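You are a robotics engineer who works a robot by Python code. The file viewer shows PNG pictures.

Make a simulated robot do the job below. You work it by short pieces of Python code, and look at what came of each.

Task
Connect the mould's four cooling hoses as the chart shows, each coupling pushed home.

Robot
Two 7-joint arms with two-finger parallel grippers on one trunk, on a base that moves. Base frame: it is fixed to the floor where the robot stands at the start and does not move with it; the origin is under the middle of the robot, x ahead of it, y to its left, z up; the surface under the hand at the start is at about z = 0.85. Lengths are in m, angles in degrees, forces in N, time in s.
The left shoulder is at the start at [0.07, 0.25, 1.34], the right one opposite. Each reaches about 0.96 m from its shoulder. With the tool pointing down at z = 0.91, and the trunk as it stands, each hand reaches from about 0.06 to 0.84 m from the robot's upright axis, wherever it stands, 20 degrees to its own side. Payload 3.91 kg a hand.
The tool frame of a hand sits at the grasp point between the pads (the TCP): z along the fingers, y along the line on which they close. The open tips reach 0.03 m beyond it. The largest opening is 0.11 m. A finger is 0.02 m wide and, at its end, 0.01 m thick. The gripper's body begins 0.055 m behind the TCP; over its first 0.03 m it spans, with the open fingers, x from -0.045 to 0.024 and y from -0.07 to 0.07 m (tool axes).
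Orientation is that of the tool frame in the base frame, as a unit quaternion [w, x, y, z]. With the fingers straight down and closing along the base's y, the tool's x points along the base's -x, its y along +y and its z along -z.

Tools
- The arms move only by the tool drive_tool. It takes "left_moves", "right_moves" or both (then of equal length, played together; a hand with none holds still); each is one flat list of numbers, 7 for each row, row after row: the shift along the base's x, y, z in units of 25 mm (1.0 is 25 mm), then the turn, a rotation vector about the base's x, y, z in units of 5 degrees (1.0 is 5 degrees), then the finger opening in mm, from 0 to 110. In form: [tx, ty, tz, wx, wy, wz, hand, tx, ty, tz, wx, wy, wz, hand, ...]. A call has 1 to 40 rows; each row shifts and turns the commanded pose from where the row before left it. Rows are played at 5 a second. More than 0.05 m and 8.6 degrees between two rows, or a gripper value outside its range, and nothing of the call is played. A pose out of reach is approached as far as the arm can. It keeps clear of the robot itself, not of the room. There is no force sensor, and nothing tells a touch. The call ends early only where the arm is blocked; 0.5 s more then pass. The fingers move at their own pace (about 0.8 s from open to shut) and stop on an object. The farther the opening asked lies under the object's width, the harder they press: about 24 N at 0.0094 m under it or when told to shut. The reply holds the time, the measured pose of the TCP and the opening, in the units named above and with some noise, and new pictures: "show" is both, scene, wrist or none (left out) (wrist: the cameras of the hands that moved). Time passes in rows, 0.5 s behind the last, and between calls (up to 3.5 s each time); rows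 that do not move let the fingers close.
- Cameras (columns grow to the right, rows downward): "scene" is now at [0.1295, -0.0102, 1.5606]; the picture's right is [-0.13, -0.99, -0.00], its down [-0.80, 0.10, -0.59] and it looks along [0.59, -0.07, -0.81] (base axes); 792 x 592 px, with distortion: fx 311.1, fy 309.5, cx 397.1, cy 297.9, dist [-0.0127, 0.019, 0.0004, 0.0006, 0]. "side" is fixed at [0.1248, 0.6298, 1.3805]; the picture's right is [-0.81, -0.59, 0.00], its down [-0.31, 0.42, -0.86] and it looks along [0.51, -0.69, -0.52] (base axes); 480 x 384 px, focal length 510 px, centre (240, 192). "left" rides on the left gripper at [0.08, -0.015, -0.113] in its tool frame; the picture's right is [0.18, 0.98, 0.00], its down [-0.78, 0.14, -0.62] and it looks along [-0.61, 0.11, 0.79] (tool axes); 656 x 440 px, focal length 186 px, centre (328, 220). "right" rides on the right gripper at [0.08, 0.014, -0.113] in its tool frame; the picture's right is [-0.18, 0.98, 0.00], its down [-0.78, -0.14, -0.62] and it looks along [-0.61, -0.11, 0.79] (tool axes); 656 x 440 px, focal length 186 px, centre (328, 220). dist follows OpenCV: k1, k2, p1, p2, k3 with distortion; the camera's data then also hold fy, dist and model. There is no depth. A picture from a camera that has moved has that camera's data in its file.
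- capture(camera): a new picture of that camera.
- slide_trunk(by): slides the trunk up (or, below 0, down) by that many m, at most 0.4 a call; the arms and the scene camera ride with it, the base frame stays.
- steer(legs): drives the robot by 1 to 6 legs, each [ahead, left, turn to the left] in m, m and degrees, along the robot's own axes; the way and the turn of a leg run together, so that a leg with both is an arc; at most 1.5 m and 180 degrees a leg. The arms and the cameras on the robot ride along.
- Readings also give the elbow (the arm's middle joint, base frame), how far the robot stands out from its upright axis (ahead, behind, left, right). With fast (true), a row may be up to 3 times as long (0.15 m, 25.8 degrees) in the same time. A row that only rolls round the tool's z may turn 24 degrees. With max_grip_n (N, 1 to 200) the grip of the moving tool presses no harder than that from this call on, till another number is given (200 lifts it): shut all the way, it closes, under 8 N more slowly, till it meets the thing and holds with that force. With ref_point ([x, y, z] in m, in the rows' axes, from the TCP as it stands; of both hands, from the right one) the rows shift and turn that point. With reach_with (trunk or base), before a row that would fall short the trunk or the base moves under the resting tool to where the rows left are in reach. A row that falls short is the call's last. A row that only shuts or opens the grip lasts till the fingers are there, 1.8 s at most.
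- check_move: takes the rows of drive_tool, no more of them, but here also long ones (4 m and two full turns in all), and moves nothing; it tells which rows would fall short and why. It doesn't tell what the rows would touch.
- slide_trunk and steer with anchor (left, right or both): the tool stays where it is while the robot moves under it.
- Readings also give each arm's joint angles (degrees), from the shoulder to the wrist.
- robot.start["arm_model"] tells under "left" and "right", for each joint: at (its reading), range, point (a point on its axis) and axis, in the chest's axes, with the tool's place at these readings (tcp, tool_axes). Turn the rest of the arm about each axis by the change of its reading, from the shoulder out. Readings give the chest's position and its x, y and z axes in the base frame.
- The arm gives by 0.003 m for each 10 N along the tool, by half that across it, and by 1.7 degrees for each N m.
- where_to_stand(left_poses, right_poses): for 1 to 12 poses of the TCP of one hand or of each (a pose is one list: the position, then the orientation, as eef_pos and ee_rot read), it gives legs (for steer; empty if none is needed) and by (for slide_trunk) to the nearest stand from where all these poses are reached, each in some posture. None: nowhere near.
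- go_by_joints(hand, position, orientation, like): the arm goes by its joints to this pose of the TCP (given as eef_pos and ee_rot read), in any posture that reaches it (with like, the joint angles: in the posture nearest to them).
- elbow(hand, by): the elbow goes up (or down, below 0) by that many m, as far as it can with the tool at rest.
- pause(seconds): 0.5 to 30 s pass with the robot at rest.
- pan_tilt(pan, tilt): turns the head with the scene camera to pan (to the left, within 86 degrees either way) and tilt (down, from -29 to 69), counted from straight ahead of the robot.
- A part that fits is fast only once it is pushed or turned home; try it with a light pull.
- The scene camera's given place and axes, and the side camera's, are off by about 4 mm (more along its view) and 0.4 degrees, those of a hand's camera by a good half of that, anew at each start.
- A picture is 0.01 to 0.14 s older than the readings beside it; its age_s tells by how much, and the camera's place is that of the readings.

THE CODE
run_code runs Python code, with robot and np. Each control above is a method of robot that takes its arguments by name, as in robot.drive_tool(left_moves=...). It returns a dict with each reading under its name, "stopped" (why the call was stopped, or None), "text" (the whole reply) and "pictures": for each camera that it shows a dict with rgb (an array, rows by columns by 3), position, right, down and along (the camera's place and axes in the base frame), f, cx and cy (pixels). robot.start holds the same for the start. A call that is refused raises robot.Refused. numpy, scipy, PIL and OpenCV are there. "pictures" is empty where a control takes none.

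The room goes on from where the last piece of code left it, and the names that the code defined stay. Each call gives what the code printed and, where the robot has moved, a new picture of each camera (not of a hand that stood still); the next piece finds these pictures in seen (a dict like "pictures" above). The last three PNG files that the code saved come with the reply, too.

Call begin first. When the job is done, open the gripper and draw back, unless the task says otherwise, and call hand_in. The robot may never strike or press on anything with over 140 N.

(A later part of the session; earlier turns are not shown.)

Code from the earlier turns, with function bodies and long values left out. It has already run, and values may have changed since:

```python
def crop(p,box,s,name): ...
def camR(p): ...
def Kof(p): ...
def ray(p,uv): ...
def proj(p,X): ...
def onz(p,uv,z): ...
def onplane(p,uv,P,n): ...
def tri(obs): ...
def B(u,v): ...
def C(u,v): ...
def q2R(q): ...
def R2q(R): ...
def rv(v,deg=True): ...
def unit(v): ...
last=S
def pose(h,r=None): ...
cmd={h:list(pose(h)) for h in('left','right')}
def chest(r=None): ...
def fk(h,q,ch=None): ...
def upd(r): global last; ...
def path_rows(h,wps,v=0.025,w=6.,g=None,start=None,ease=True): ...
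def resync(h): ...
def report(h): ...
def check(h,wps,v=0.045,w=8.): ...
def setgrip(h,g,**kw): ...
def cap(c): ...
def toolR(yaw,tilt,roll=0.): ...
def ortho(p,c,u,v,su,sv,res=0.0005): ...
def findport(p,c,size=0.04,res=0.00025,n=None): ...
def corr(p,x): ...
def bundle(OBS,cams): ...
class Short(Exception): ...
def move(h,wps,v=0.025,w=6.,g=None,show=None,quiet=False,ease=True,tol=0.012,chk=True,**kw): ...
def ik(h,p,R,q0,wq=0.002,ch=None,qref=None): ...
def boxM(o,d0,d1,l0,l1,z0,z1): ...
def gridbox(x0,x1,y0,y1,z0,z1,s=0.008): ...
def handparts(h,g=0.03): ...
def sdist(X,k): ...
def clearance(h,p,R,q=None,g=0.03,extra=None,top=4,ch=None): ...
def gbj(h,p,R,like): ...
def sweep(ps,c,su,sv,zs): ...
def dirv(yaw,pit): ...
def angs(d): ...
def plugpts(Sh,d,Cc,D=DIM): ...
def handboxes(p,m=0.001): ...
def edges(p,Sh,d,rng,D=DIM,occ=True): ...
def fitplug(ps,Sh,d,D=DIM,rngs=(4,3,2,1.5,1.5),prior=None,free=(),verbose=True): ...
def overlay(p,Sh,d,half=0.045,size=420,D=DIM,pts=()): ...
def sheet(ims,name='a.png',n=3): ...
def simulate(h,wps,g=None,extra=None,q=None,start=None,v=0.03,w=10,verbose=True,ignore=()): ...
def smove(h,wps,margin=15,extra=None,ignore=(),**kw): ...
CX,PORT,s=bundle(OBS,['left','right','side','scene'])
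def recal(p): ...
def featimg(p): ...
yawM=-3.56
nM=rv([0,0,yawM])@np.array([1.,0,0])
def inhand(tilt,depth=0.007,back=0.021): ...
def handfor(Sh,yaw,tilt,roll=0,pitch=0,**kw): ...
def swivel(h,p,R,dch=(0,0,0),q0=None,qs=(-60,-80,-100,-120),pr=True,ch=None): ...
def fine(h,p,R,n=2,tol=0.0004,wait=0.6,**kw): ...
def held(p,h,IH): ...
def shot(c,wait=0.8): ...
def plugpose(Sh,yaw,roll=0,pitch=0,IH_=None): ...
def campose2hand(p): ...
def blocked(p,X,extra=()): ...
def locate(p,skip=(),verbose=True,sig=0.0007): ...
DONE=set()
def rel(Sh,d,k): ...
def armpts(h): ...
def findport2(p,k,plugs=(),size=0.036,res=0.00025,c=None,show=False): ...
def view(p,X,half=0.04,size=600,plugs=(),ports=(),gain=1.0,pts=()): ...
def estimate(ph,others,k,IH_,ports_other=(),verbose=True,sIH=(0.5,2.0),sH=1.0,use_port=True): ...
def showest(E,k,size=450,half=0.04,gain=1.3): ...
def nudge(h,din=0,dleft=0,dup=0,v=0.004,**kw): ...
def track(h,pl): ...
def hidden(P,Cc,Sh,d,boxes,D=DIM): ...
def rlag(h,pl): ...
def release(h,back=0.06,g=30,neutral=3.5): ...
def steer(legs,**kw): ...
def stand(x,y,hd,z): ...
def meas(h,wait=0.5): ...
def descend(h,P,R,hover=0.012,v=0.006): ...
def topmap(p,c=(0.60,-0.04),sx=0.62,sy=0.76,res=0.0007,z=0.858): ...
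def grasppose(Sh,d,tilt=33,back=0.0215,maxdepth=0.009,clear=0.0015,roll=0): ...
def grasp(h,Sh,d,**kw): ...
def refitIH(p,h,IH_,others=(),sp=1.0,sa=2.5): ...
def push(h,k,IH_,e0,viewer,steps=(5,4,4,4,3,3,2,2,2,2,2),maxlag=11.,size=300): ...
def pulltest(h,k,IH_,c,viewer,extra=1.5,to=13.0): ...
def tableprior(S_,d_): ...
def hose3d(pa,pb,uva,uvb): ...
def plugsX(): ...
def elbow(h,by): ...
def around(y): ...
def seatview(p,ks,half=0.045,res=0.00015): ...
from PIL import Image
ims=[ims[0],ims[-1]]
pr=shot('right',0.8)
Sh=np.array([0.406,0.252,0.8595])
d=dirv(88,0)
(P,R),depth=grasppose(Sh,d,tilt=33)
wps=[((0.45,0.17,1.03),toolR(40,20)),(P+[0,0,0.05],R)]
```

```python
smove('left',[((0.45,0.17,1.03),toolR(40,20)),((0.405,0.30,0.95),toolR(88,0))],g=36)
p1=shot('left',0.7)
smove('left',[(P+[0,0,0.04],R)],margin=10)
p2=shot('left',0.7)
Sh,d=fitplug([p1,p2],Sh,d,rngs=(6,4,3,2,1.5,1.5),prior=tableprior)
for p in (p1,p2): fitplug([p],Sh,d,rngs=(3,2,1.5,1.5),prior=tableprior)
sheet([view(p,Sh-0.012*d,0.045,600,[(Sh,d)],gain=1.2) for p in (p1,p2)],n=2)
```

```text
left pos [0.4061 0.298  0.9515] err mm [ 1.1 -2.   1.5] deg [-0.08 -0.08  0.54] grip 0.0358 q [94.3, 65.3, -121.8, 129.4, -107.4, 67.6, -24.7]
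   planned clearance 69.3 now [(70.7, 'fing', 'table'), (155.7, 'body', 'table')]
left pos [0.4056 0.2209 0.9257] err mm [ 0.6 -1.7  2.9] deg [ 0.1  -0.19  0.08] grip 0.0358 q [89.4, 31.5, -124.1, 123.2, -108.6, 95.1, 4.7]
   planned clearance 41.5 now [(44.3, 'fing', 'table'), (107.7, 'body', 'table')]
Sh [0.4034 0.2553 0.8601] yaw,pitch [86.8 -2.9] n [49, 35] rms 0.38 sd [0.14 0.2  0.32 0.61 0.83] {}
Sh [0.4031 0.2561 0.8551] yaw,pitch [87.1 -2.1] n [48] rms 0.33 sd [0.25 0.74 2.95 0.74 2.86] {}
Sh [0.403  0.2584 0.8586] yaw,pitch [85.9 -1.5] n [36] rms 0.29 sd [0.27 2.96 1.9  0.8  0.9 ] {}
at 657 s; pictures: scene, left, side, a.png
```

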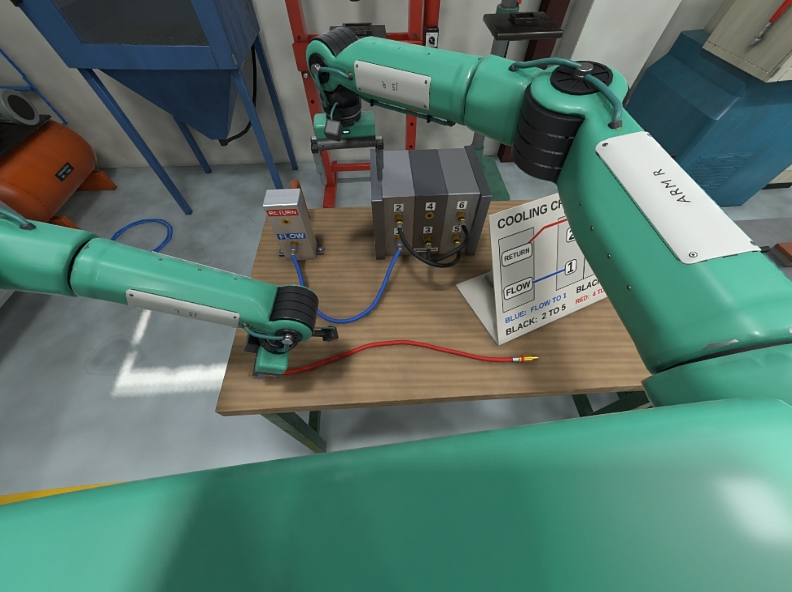

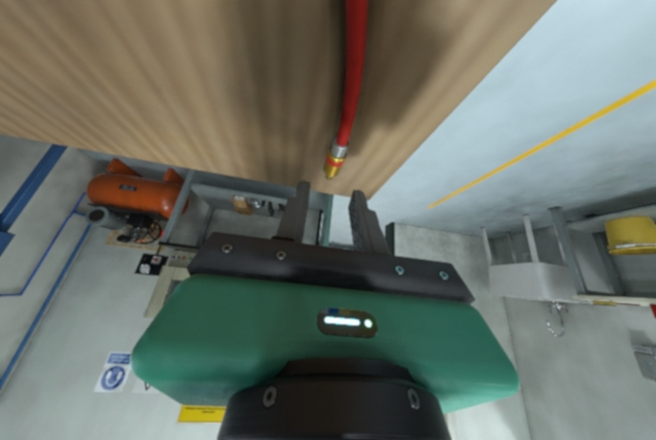

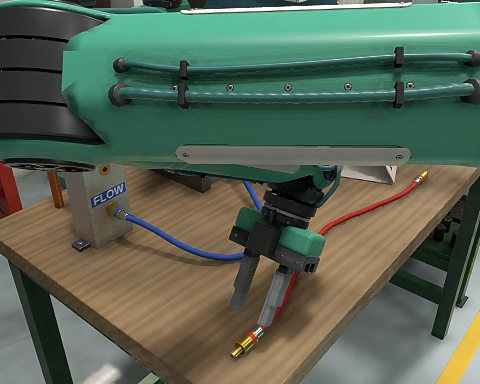

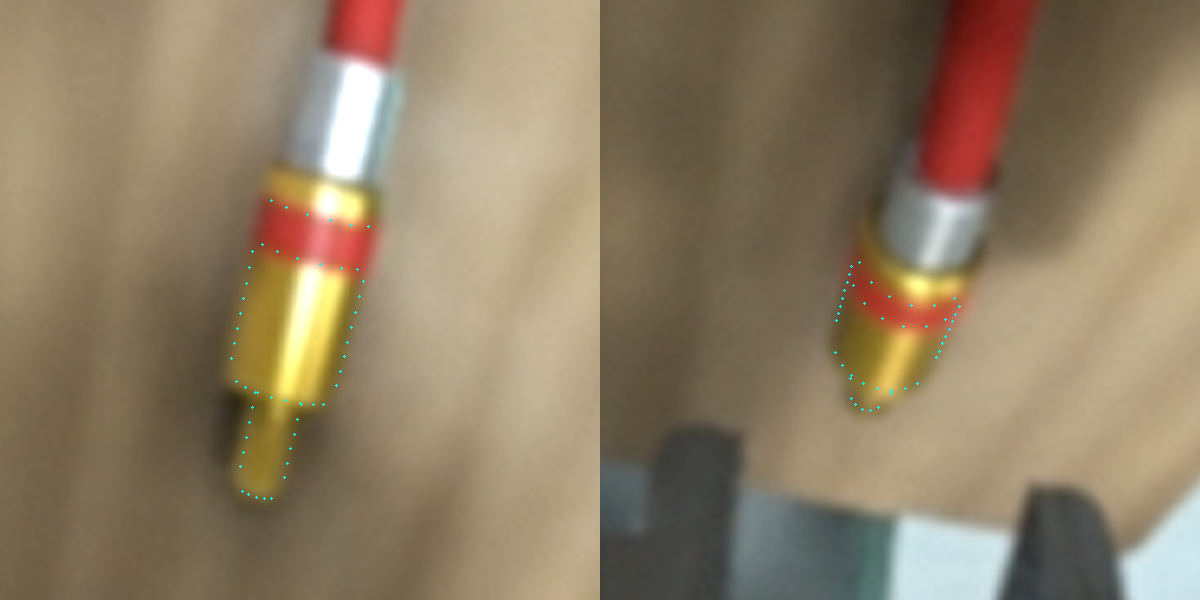

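```python
Sh=np.array([0.4033,0.2557,0.8594]); d=dirv(86.7,-1.0)
setgrip('left',30)
IH,pa,pb=grasp('left',Sh,d,tilt=33)
P,R=pb['left_pose']
IH=((IH[0]+R.T@(Sh-P))/2,R.T@d)
IH=refitIH(pb,'left',IH)
sheet([view(pa,Sh-0.012*d,0.045,600,[(Sh,d)],gain=1.3),view(pb,Sh-0.012*d,0.045,600,[held(pb,'left',IH)],gain=1.3)],n=2)
```

```text
left grip 0.0297
depth 7.6 [(1.5, 'fing', 'table'), (66.2, 'body', 'table'), (70.5, 'cam', 'table')]
left at grasp, error mm [-0.5 -0.4  1.8] bias [ 0.5  3.  -1.5]
left grip 0.0165
in hand [-0.0118 -0.002   0.0373] [-0.8353 -0.0004  0.5498]
IH [-0.0119 -0.0001  0.0376] [-0.8121 -0.0002  0.5835] tilt 35.7
at 662 s; pictures: scene, left, side, a.png
```

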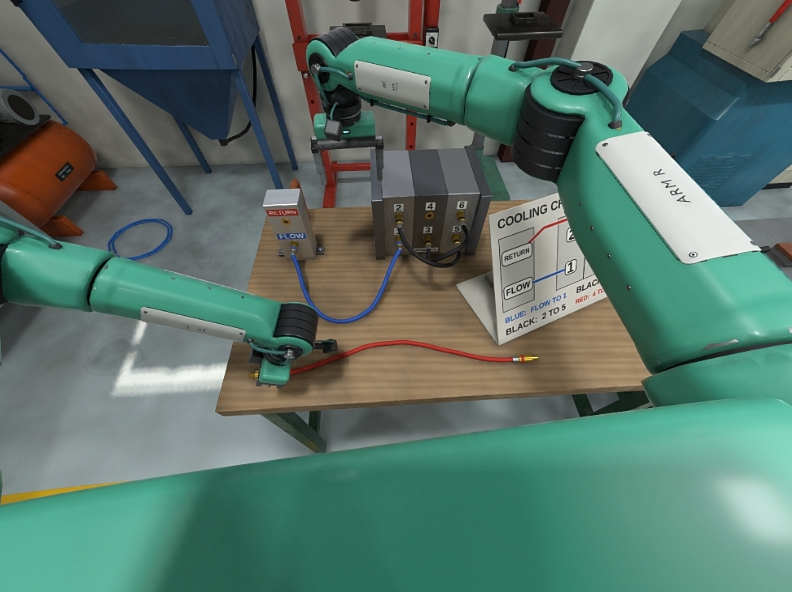

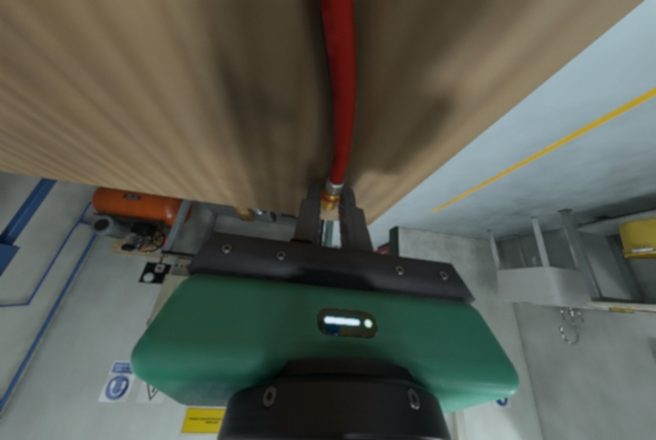

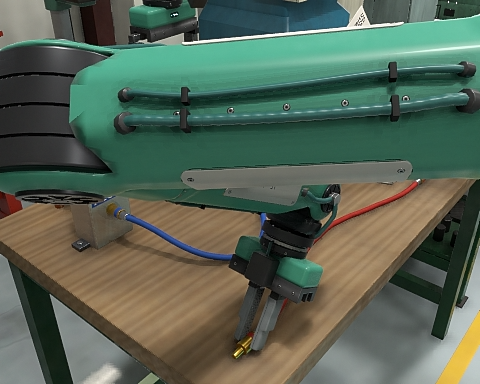

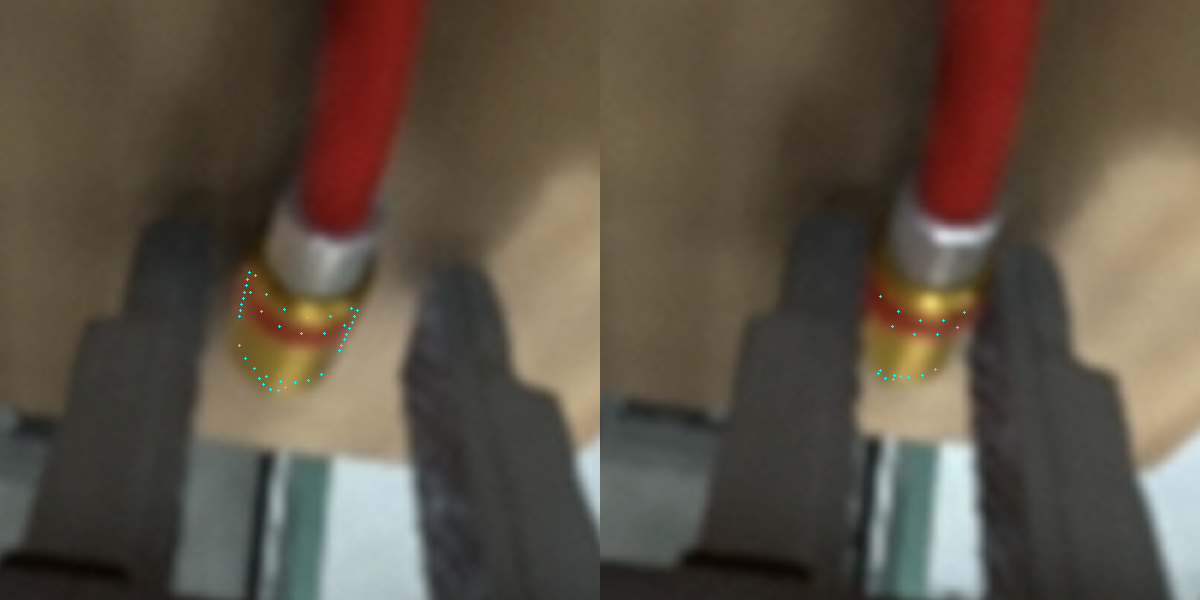

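```python
Sh,d_=held(pb,'left',IH)
setgrip('left',24)
nudge('left',0,0,-1.3,v=0.002)
pa=shot('left',0.4)
setgrip('left',0); pb=shot('left',0.5)
P,R=pb['left_pose']; print(track('left',pb),rlag('left',pb))
IH=(IH[0]+R.T@np.array([0,0,0.0013]),R.T@d)
IH=refitIH(pb,'left',IH)
sheet([view(pa,Sh-0.012*d,0.045,600,[held(pa,'left',IH)],gain=1.3),view(pb,Sh-0.012*d,0.045,600,[held(pb,'left',IH)],gain=1.3)],n=2)
```

```text
left grip 0.0236
Traceback (most recent call last):
  File "code109", line 4, in <module>
    pa=shot('left',0.4)
  File "code24", line 7, in shot
    p=_shot(c,wait); p['left_g']=last['left_gripper_width']; p['right_g']=last['right_gripper_width']
  File "code6", line 3, in shot
    if wait: upd(robot.pause(seconds=wait))
                 ~~~~~~~~~~~^^^^^^^^^^^^^^
Refused: 0.4 is not a number from 0.5 to 30
at 663 s; pictures: scene, left, side
```

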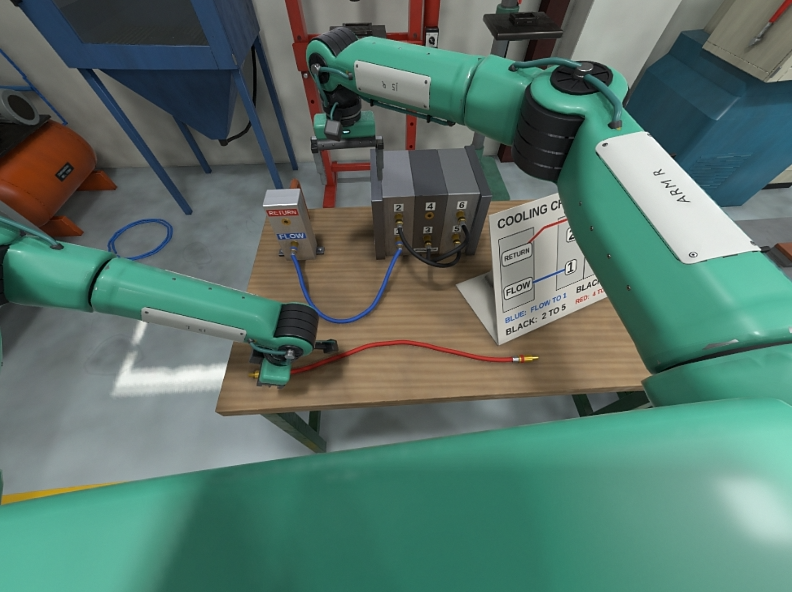

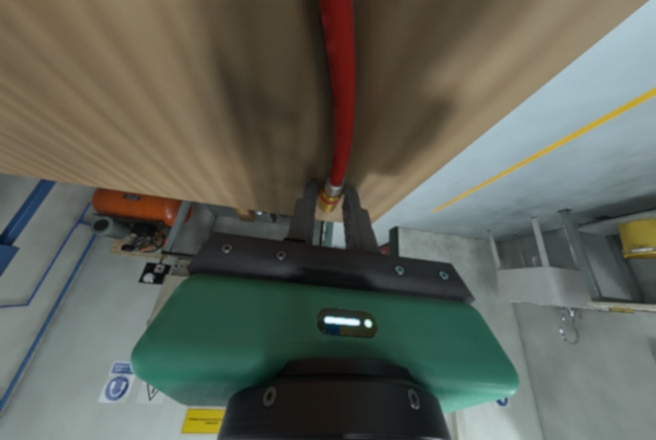

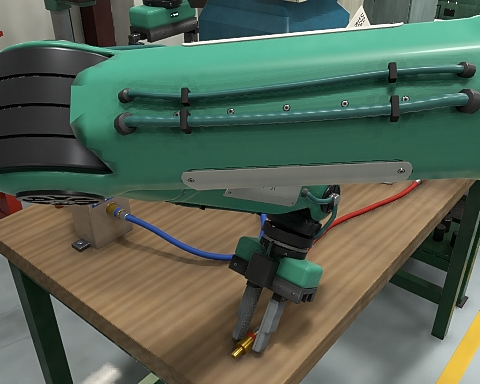

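```python
pa=shot('left',0.5)
setgrip('left',0); pb=shot('left',0.5)
P,R=pb['left_pose']; print(track('left',pb),rlag('left',pb))
IH=(IH[0]+R.T@np.array([0,0,0.0013]),R.T@d)
IH=refitIH(pb,'left',IH)
sheet([view(pa,Sh-0.012*d,0.045,600,[held(pa,'left',IH)],gain=1.3),view(pb,Sh-0.012*d,0.045,600,[held(pb,'left',IH)],gain=1.3)],n=2)
```

```text
left grip 0.0165
[-2.5648 -3.1755  2.217 ] [ 0.12 -0.04  0.11]
IH [-0.013   0.0002  0.0362] [-0.8231 -0.0009  0.5679] tilt 34.6
at 665 s; pictures: scene, left, side, a.png
```

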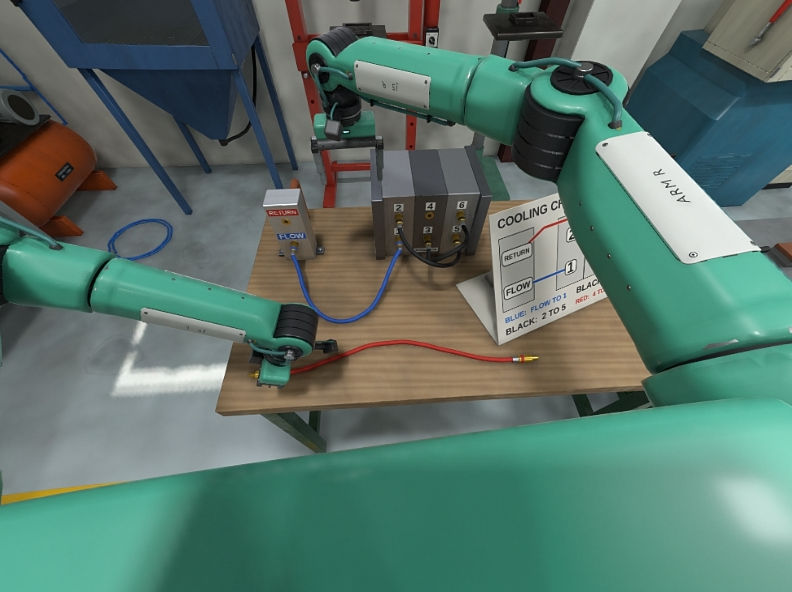

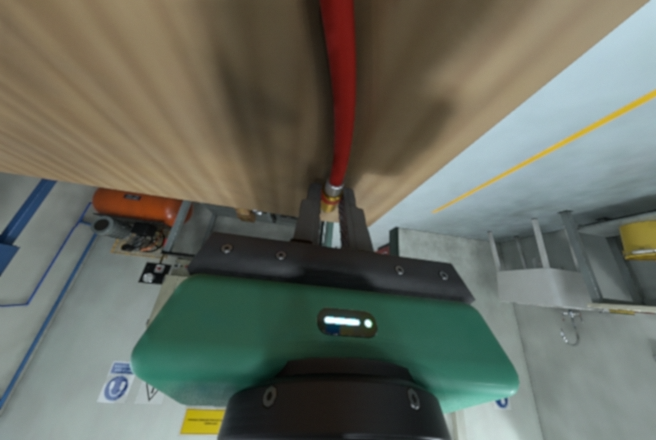

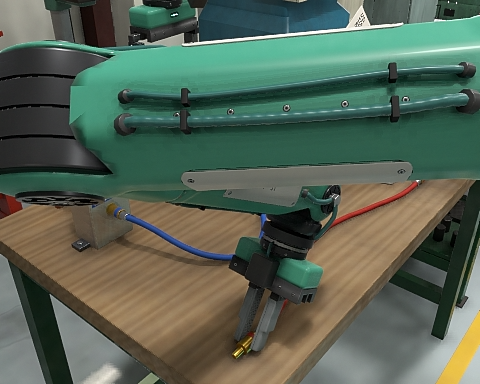

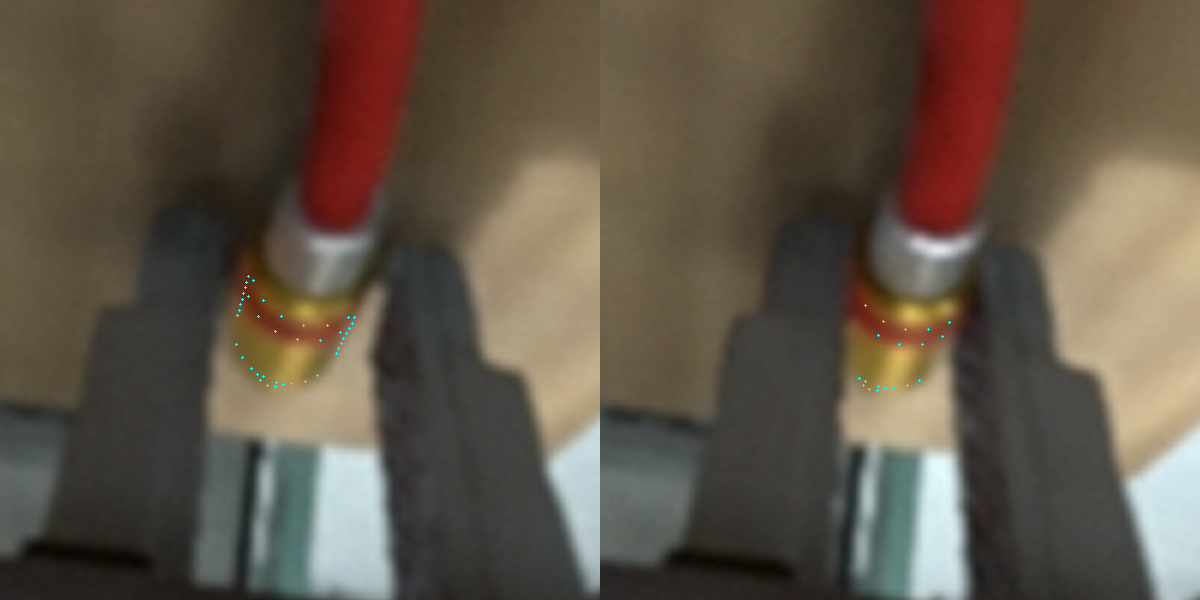

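```python
IH=(np.array([IH[0][0],0,IH[0][2]]),unit(np.array([IH[1][0],0,IH[1][2]])))
P0=cmd['left'][0]
move('left',(P0+[0,0,0.02],None),v=0.006,quiet=True)
smove('left',[plugpose((0.41,0.29,0.915),86),plugpose((0.425,0.365,0.935),80)],v=0.015)
ps=shot('scene',0.6); pl=shot('left',0)
IH2=refitIH(pl,'left',IH)
Image.fromarray(topmap(ps,(0.55,0.0),0.6,0.85)).save('a.png')
```

```text
left pos [0.421  0.3302 0.959 ] err mm [ 1.4 -4.   1.5] deg [-0.16 -0.08  0.19] grip 0.0165 q [97.3, 49.8, -129.6, 129.1, -119.2, 94.2, -15.0]
   planned clearance 37.7 now [(77.9, 'fing', 'table'), (139.9, 'body', 'table')]
IH [-0.0129  0.0001  0.0363] [-0.8206  0.003   0.5715] tilt 34.9
at 670 s; pictures: scene, left, side, a.png
```

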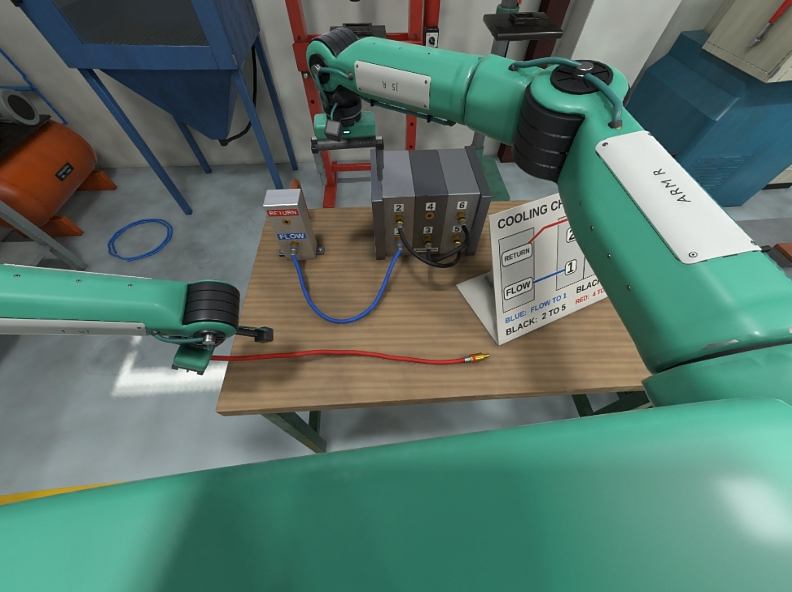

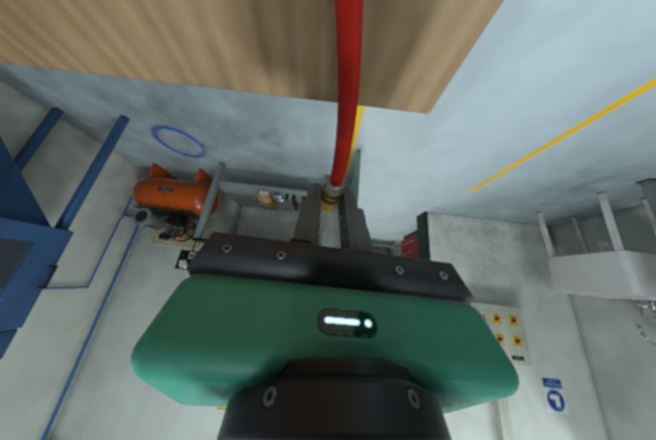

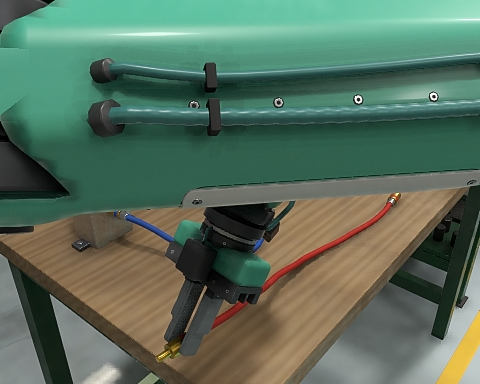

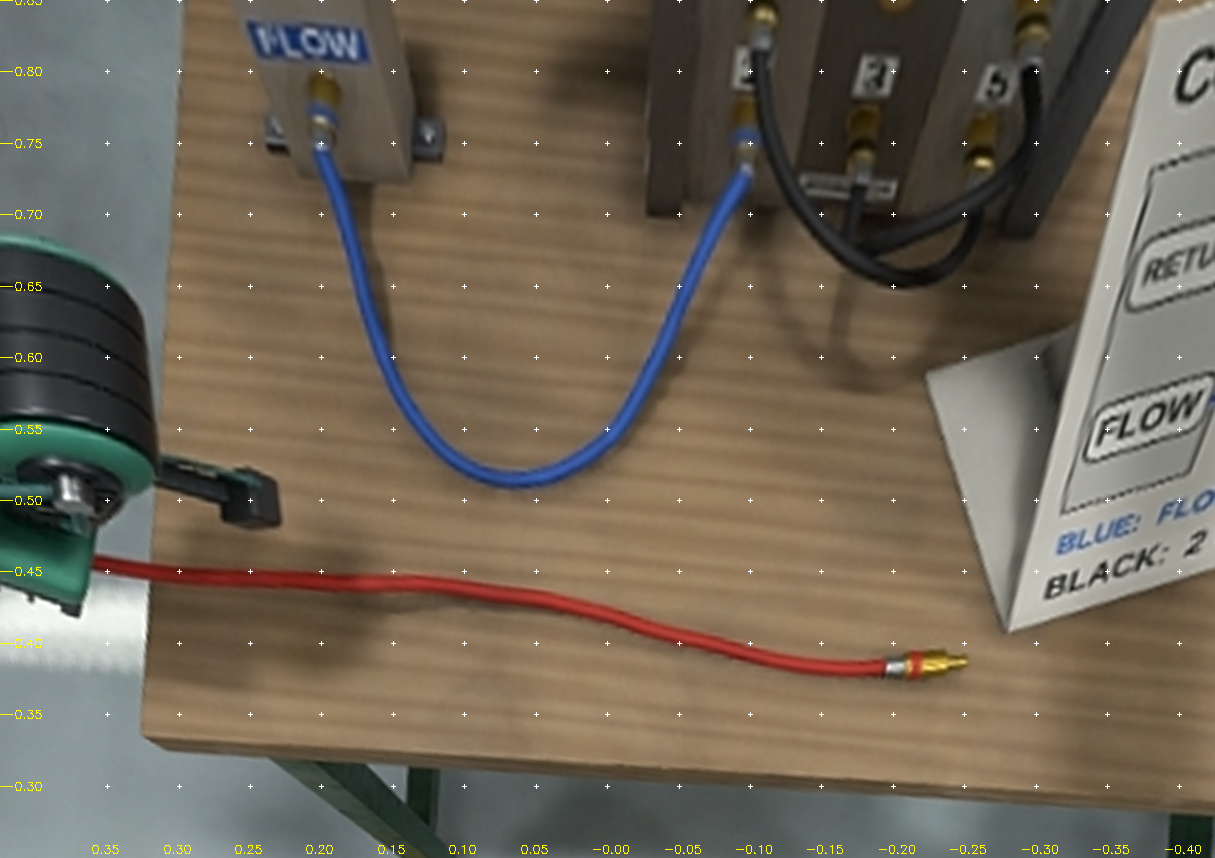

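```python
X=plugsX(); X.update(armpts('right'))
T=PORT['RET']-0.0325*nM
wps=[plugpose((0.53,0.385,0.975),58,5),plugpose((0.615,0.32,0.995),28,12),plugpose(T-0.035*nM+[0,0.01,0.002],yawM+3,20),plugpose(T,yawM,20)]
print(simulate('left',wps,extra=X))
smove('left',wps[:3],extra=X,v=0.018)
smove('left',wps[3:],extra=X,v=0.008)
pl=shot('left',0.8); pr=shot('right',0); ps=shot('scene',0)
E=estimate(pl,[pr],'RET',IH,[],sIH=(1.0,2)); print(E['IH'])
sheet(showest(E,'RET',650),n=2)
Image.fromarray(topmap(ps,(0.55,0.0),0.6,0.85)).save('b.png')
```

```text
sim [0.512 0.36  0.997] q [ 106.   55. -132.  124. -130.   81.  -43.] ikerr 0.0 [(86.2, ('fing', 'table')), (147.1, ('body', 'table')), (149.4, ('cam', 'table'))]
  sim [0.585 0.309 1.017] q [ 108.   55. -131.  120. -136.   58.  -65.] ikerr 0.0 [(120.4, ('fing', 'table')), (123.6, ('fing', 'manifold')), (133.7, ('body', 'manifold'))]
  sim [0.63  0.201 1.013] q [ 106.   46. -131.  111. -131.   32.  -83.] ikerr 0.0 [(65.9, ('fing', 'plugFLOW')), (73.7, ('fing', 'manifold')), (94.9, ('bump', 'manifold'))]
  sim [0.666 0.191 1.011] q [ 107.   41. -133.  104. -123.   26.  -90.] ikerr 0.0 [(38.5, ('fing', 'manifold')), (56.1, ('fing', 'plugFLOW')), (59.1, ('bump', 'manifold'))]
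(38.5, array([ 107.0149,   40.8357, -132.8288,  103.6871, -123.1228,   25.8088,  -90.1726]))
left pos [0.631  0.1993 1.0156] err mm [ 0.8 -2.   2.2] deg [-0.16  0.13  0.17] grip 0.0165 q [98.5, 49.8, -119.8, 111.8, -129.6, 37.7, -89.7]
   planned clearance 65.9 now [(66.3, 'fing', 'plugFLOW'), (72.4, 'fing', 'manifold')]
left pos [0.6655 0.1888 1.0124] err mm [-0.1 -2.   1. ] deg [ 0.07 -0.2   0.5 ] grip 0.0165 q [100.2, 45.3, -121.9, 105.0, -122.9, 32.9, -96.1]
   planned clearance 38.5 now [(38.2, 'fing', 'manifold'), (55.0, 'fing', 'plugFLOW')]
  est tip in,left,up [-15.03  -0.03  -0.05] yaw,pitch [ 3.4 -0.5] | plug shift [-0.8  0.2  0.2 -2.9 -0.6] cam shifts [ 1.4 -0.7  0.   0.2 -0.6 -0.2] ports [(0, '4', (2.0, 0.5)), (0, 'RET', (-1.1, 0.8))]
(array([-0.0124,  0.0011,  0.0355]), array([-0.8256,  0.0518,  0.5619]))
at 677 s; pictures: scene, left, side, a.png, b.png
```

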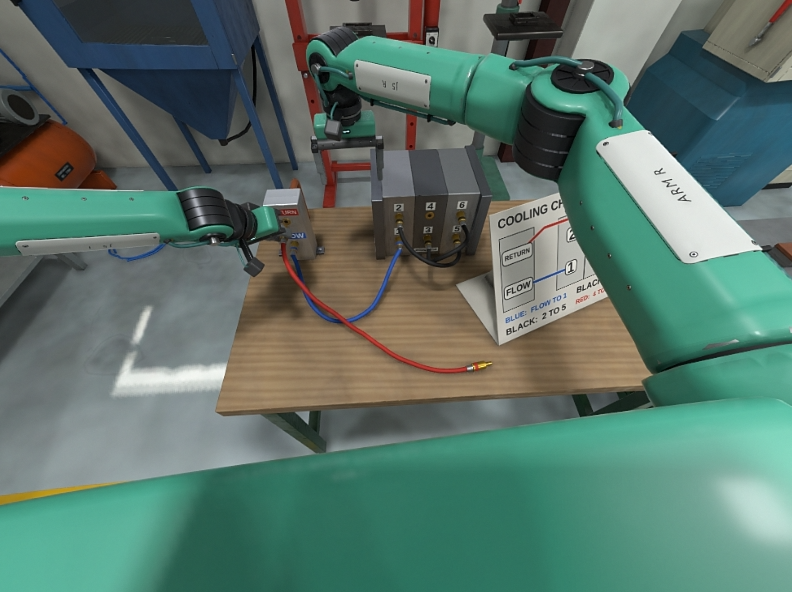

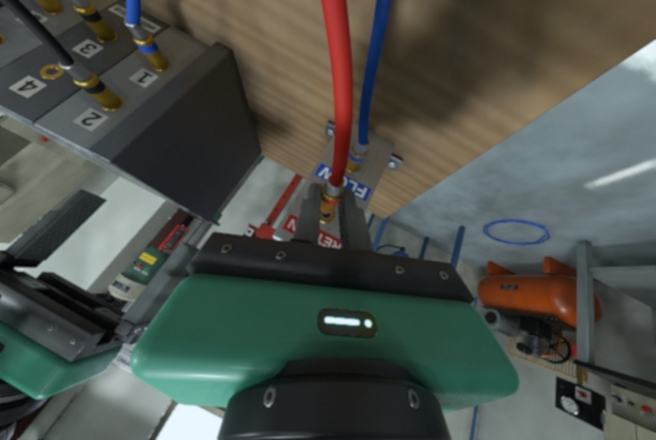

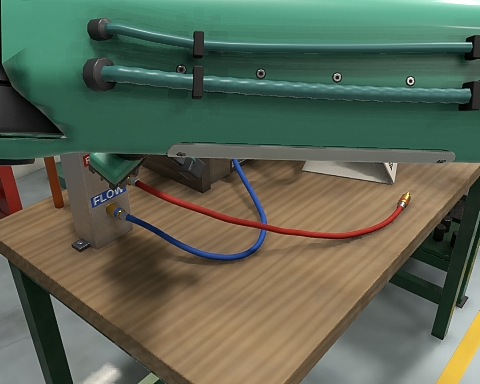

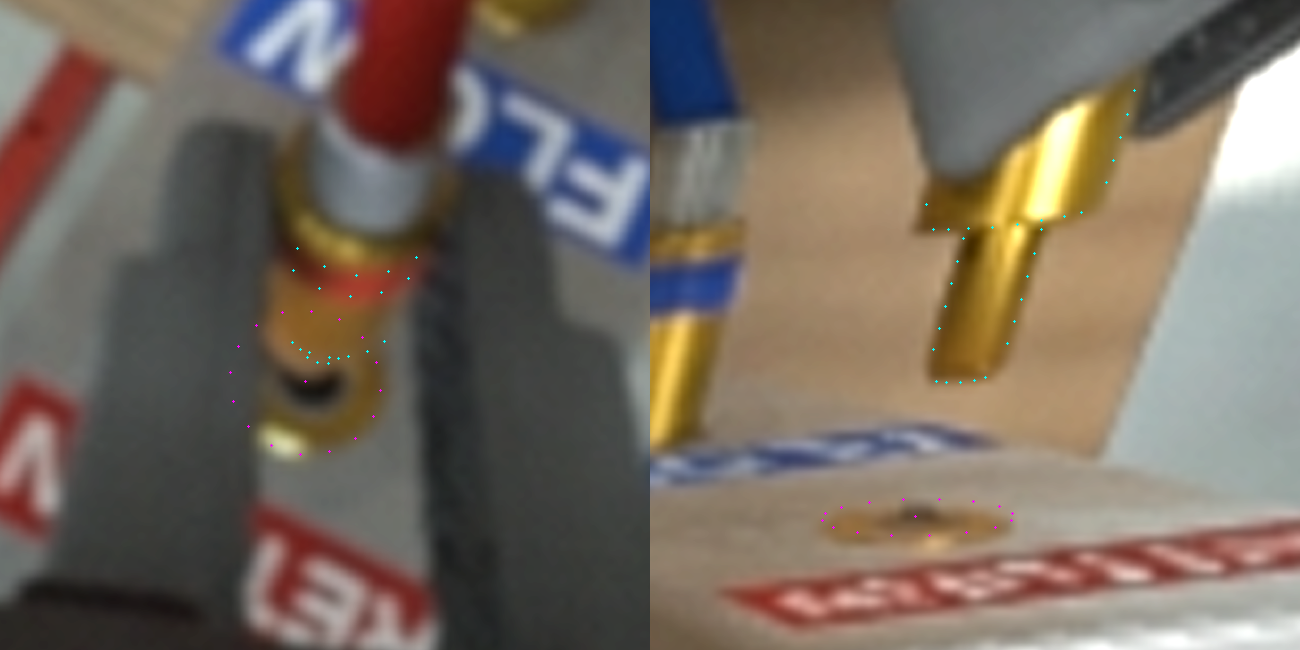

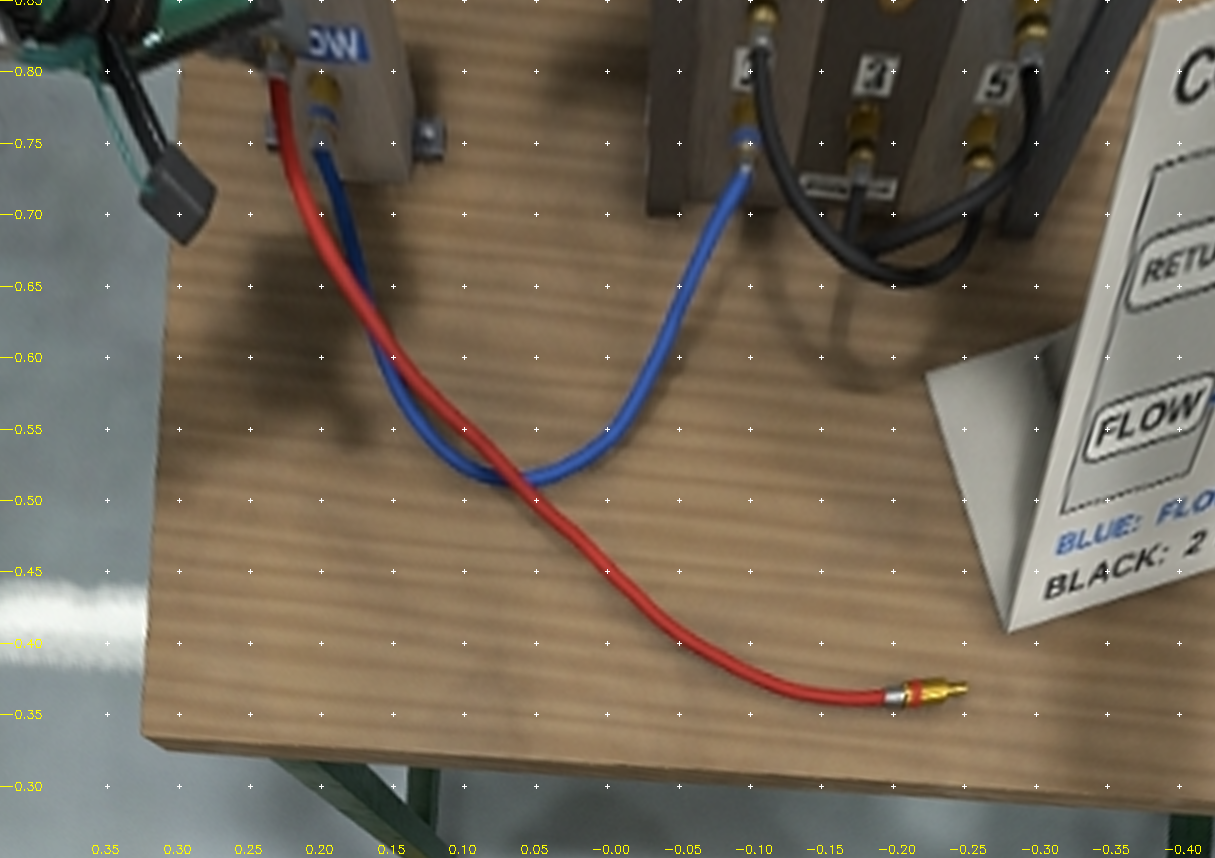

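```python
nudge('left',11,0,-0.3)
pl=shot('left',0.8); pr=shot('right',0)
E=estimate(pl,[pr],'RET',IH,[],sIH=(1.0,0.7)); print(E['IH'],track('left',pl))
sheet(showest(E,'RET',700,half=0.03),n=2)
```

```text
est tip in,left,up [-3.94  0.22  0.58] yaw,pitch [0.9 0.2] | plug shift [-0.2 -0.2 -0.1 -0.5 -0. ] cam shifts [0.9 0.  0.4 0.1 0.1 0.2] ports [(0, '4', (1.8, 0.8))]
(array([-0.0128, -0.    ,  0.0362]), array([-0.8245,  0.0084,  0.5658])) [-0.779  -0.4028  0.3426]
at 679 s; pictures: scene, left, side, a.png
```

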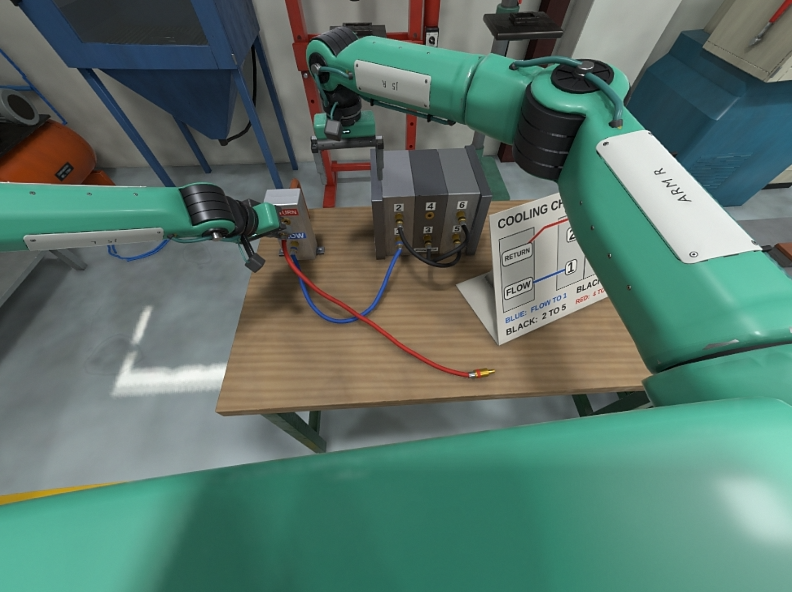

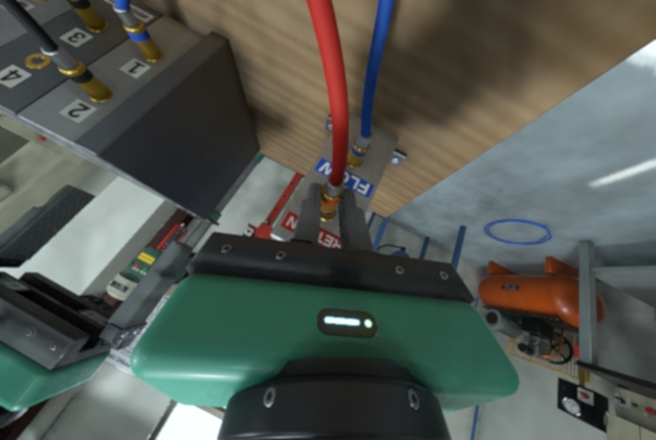

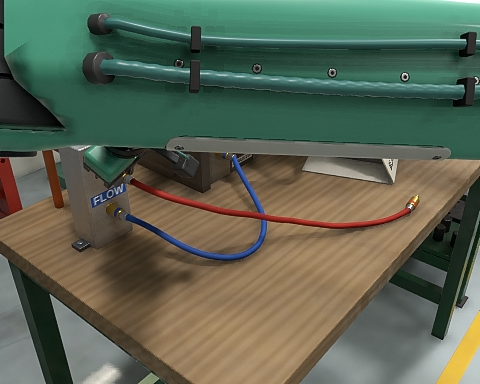

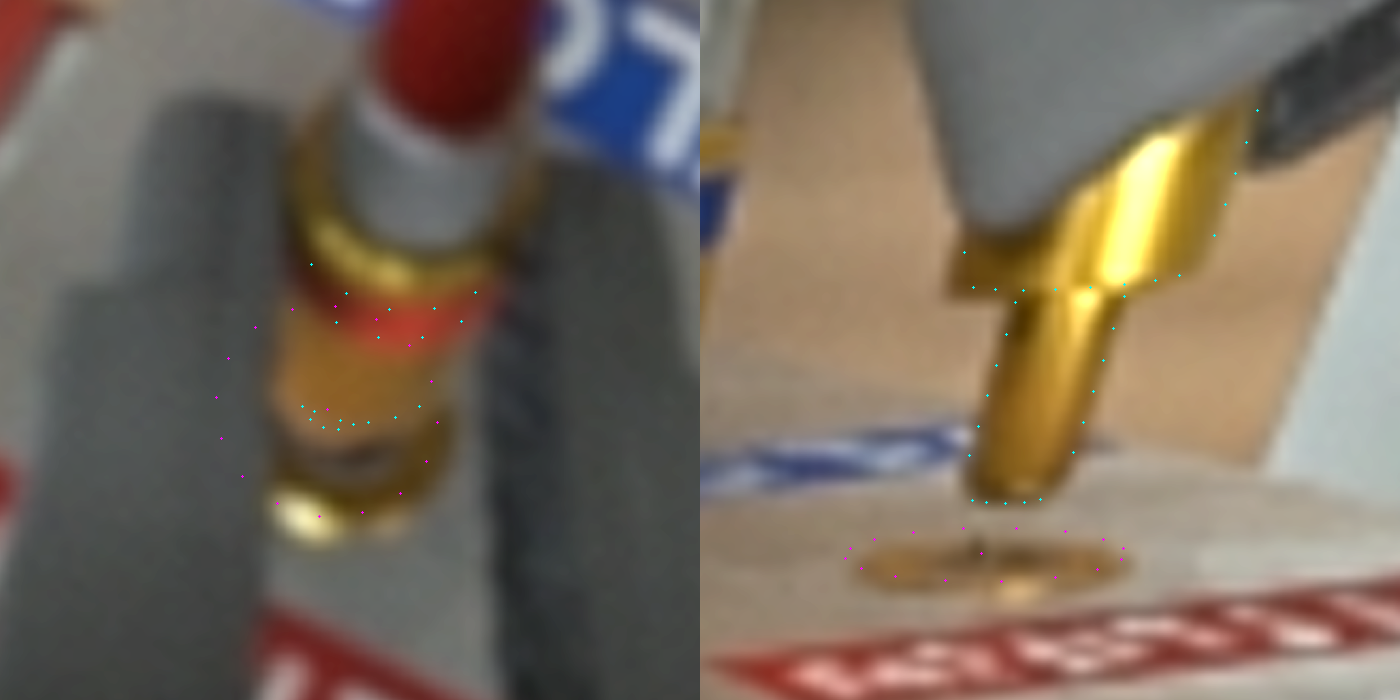

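```python
Sh0,d0=held(pl,'left',IH)
for p in (pl,pr): print(findport2(p,'RET',[(Sh0,d0)]), proj(p,PORT['RET']))
nudge('left',-7,0,0)
pl=shot('left',0.8); pr=shot('right',0)
DONE.add('4')
E=estimate(pl,[pr],'RET',IH,['RET'],sIH=(1.0,0.7)); print(E['IH'],track('left',pl))
DONE.discard('4')
sheet(showest(E,'RET',700,half=0.03),n=2)
```

```text
(array([325.6866, 212.0726]), np.float64(0.8737221724239159), array([-2.015 , -0.9436,  0.6142]), np.float64(0.2454594203912243), None) [324.4085 210.477 ]
(array([474.769 , 119.8455]), np.float64(0.6261840690545004), array([ 0.777 , -1.8301,  1.4903]), np.float64(0.9834230957543542), None) [474.4979 119.4415]
  est tip in,left,up [-11.12  -1.42   0.41] yaw,pitch [1.2 0.2] | plug shift [ 0.   0.  -0.2 -0.7  0.1] cam shifts [-0.2 -1.2 -0.8 -0.3 -1.1 -0.4] ports [(0, 'RET', (-1.4, -1.0)), (1, 'RET', (-0.3, -1.6))]
(array([-0.013 ,  0.0003,  0.0363]), array([-0.8261,  0.012 ,  0.5634])) [-0.2027 -1.1698  1.4809]
at 680 s; pictures: scene, left, side, a.png
```

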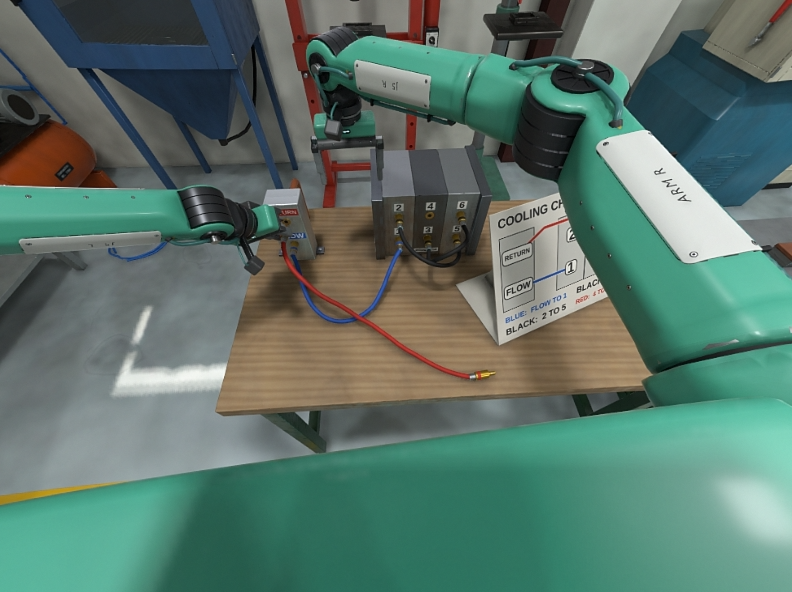

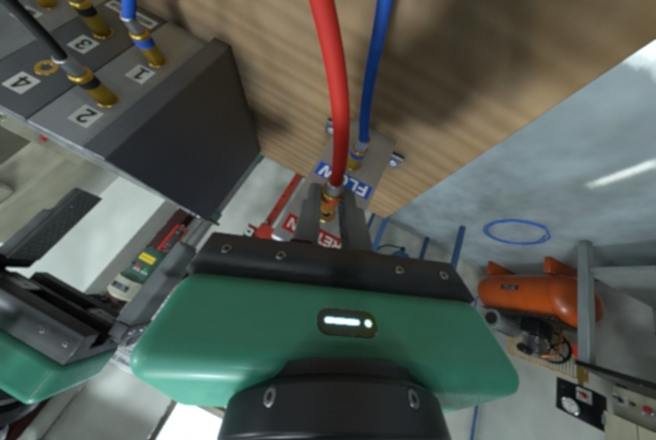

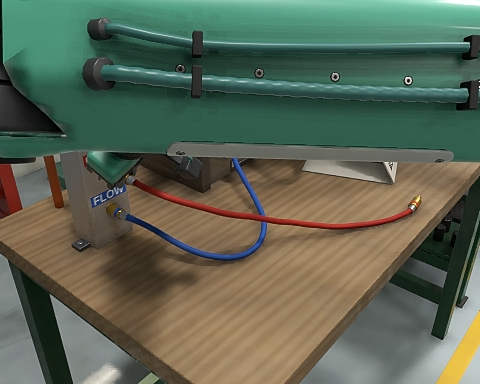

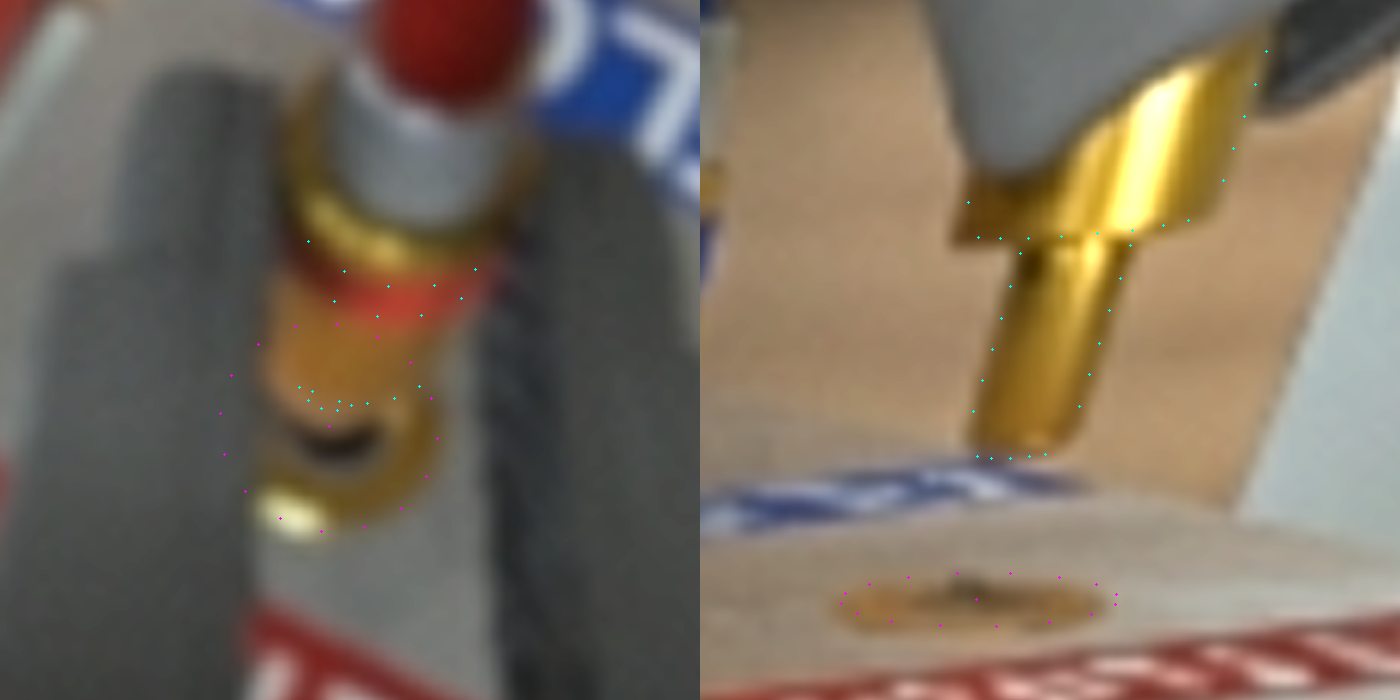

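```python
nudge('left',7,1.1,-0.6)
DONE.add('4')
pl=shot('left',0.8); pr=shot('right',0)
E=estimate(pl,[pr],'RET',IH,['RET'],sIH=(1.0,0.7))
Image.fromarray(np.hstack(showest(E,'RET',600,half=0.03))).save('b.png')
E,c=push('left','RET',IH,-4.0,['right'],steps=(6,4,4,4))
DONE.discard('4')
```

```text
est tip in,left,up [-4.09  0.47 -0.52] yaw,pitch [1.7 0.3] | plug shift [-0.2  0.6 -0.  -1.3  0.2] cam shifts [-0.4 -1.5 -0.4 -0.3 -0.7 -0.3] ports [(0, 'RET', (-2.0, -1.1)), (1, 'RET', (0.1, -1.5))]
cmd 2.0 tip [2.2 0.5 0.8] lag -0.2 | raw lag [-0.3 -2.1  1.3] 0.3 rot [ 0.14 -0.33  0.5 ] grip 0.0165
cmd 6.0 tip [ 5.8  0.8 -1.4] lag 0.2 | raw lag [ 0.9 -1.5 -0.6] 0.7 rot [0.12 0.35 0.4 ] grip 0.0165
cmd 10.0 tip [ 6.5  1.6 -2.6] lag 3.5 | raw lag [-3.7 -1.2 -1.3] -1.6 rot [0.18 0.56 0.58] grip 0.0165
cmd 14.0 tip [11.   1.1 -1.9] lag 3.0 | raw lag [-2.5 -0.6 -0.1] -1.5 rot [0.21 0.67 0.45] grip 0.0165
at 687 s; pictures: scene, left, side, b.png, a.png
```

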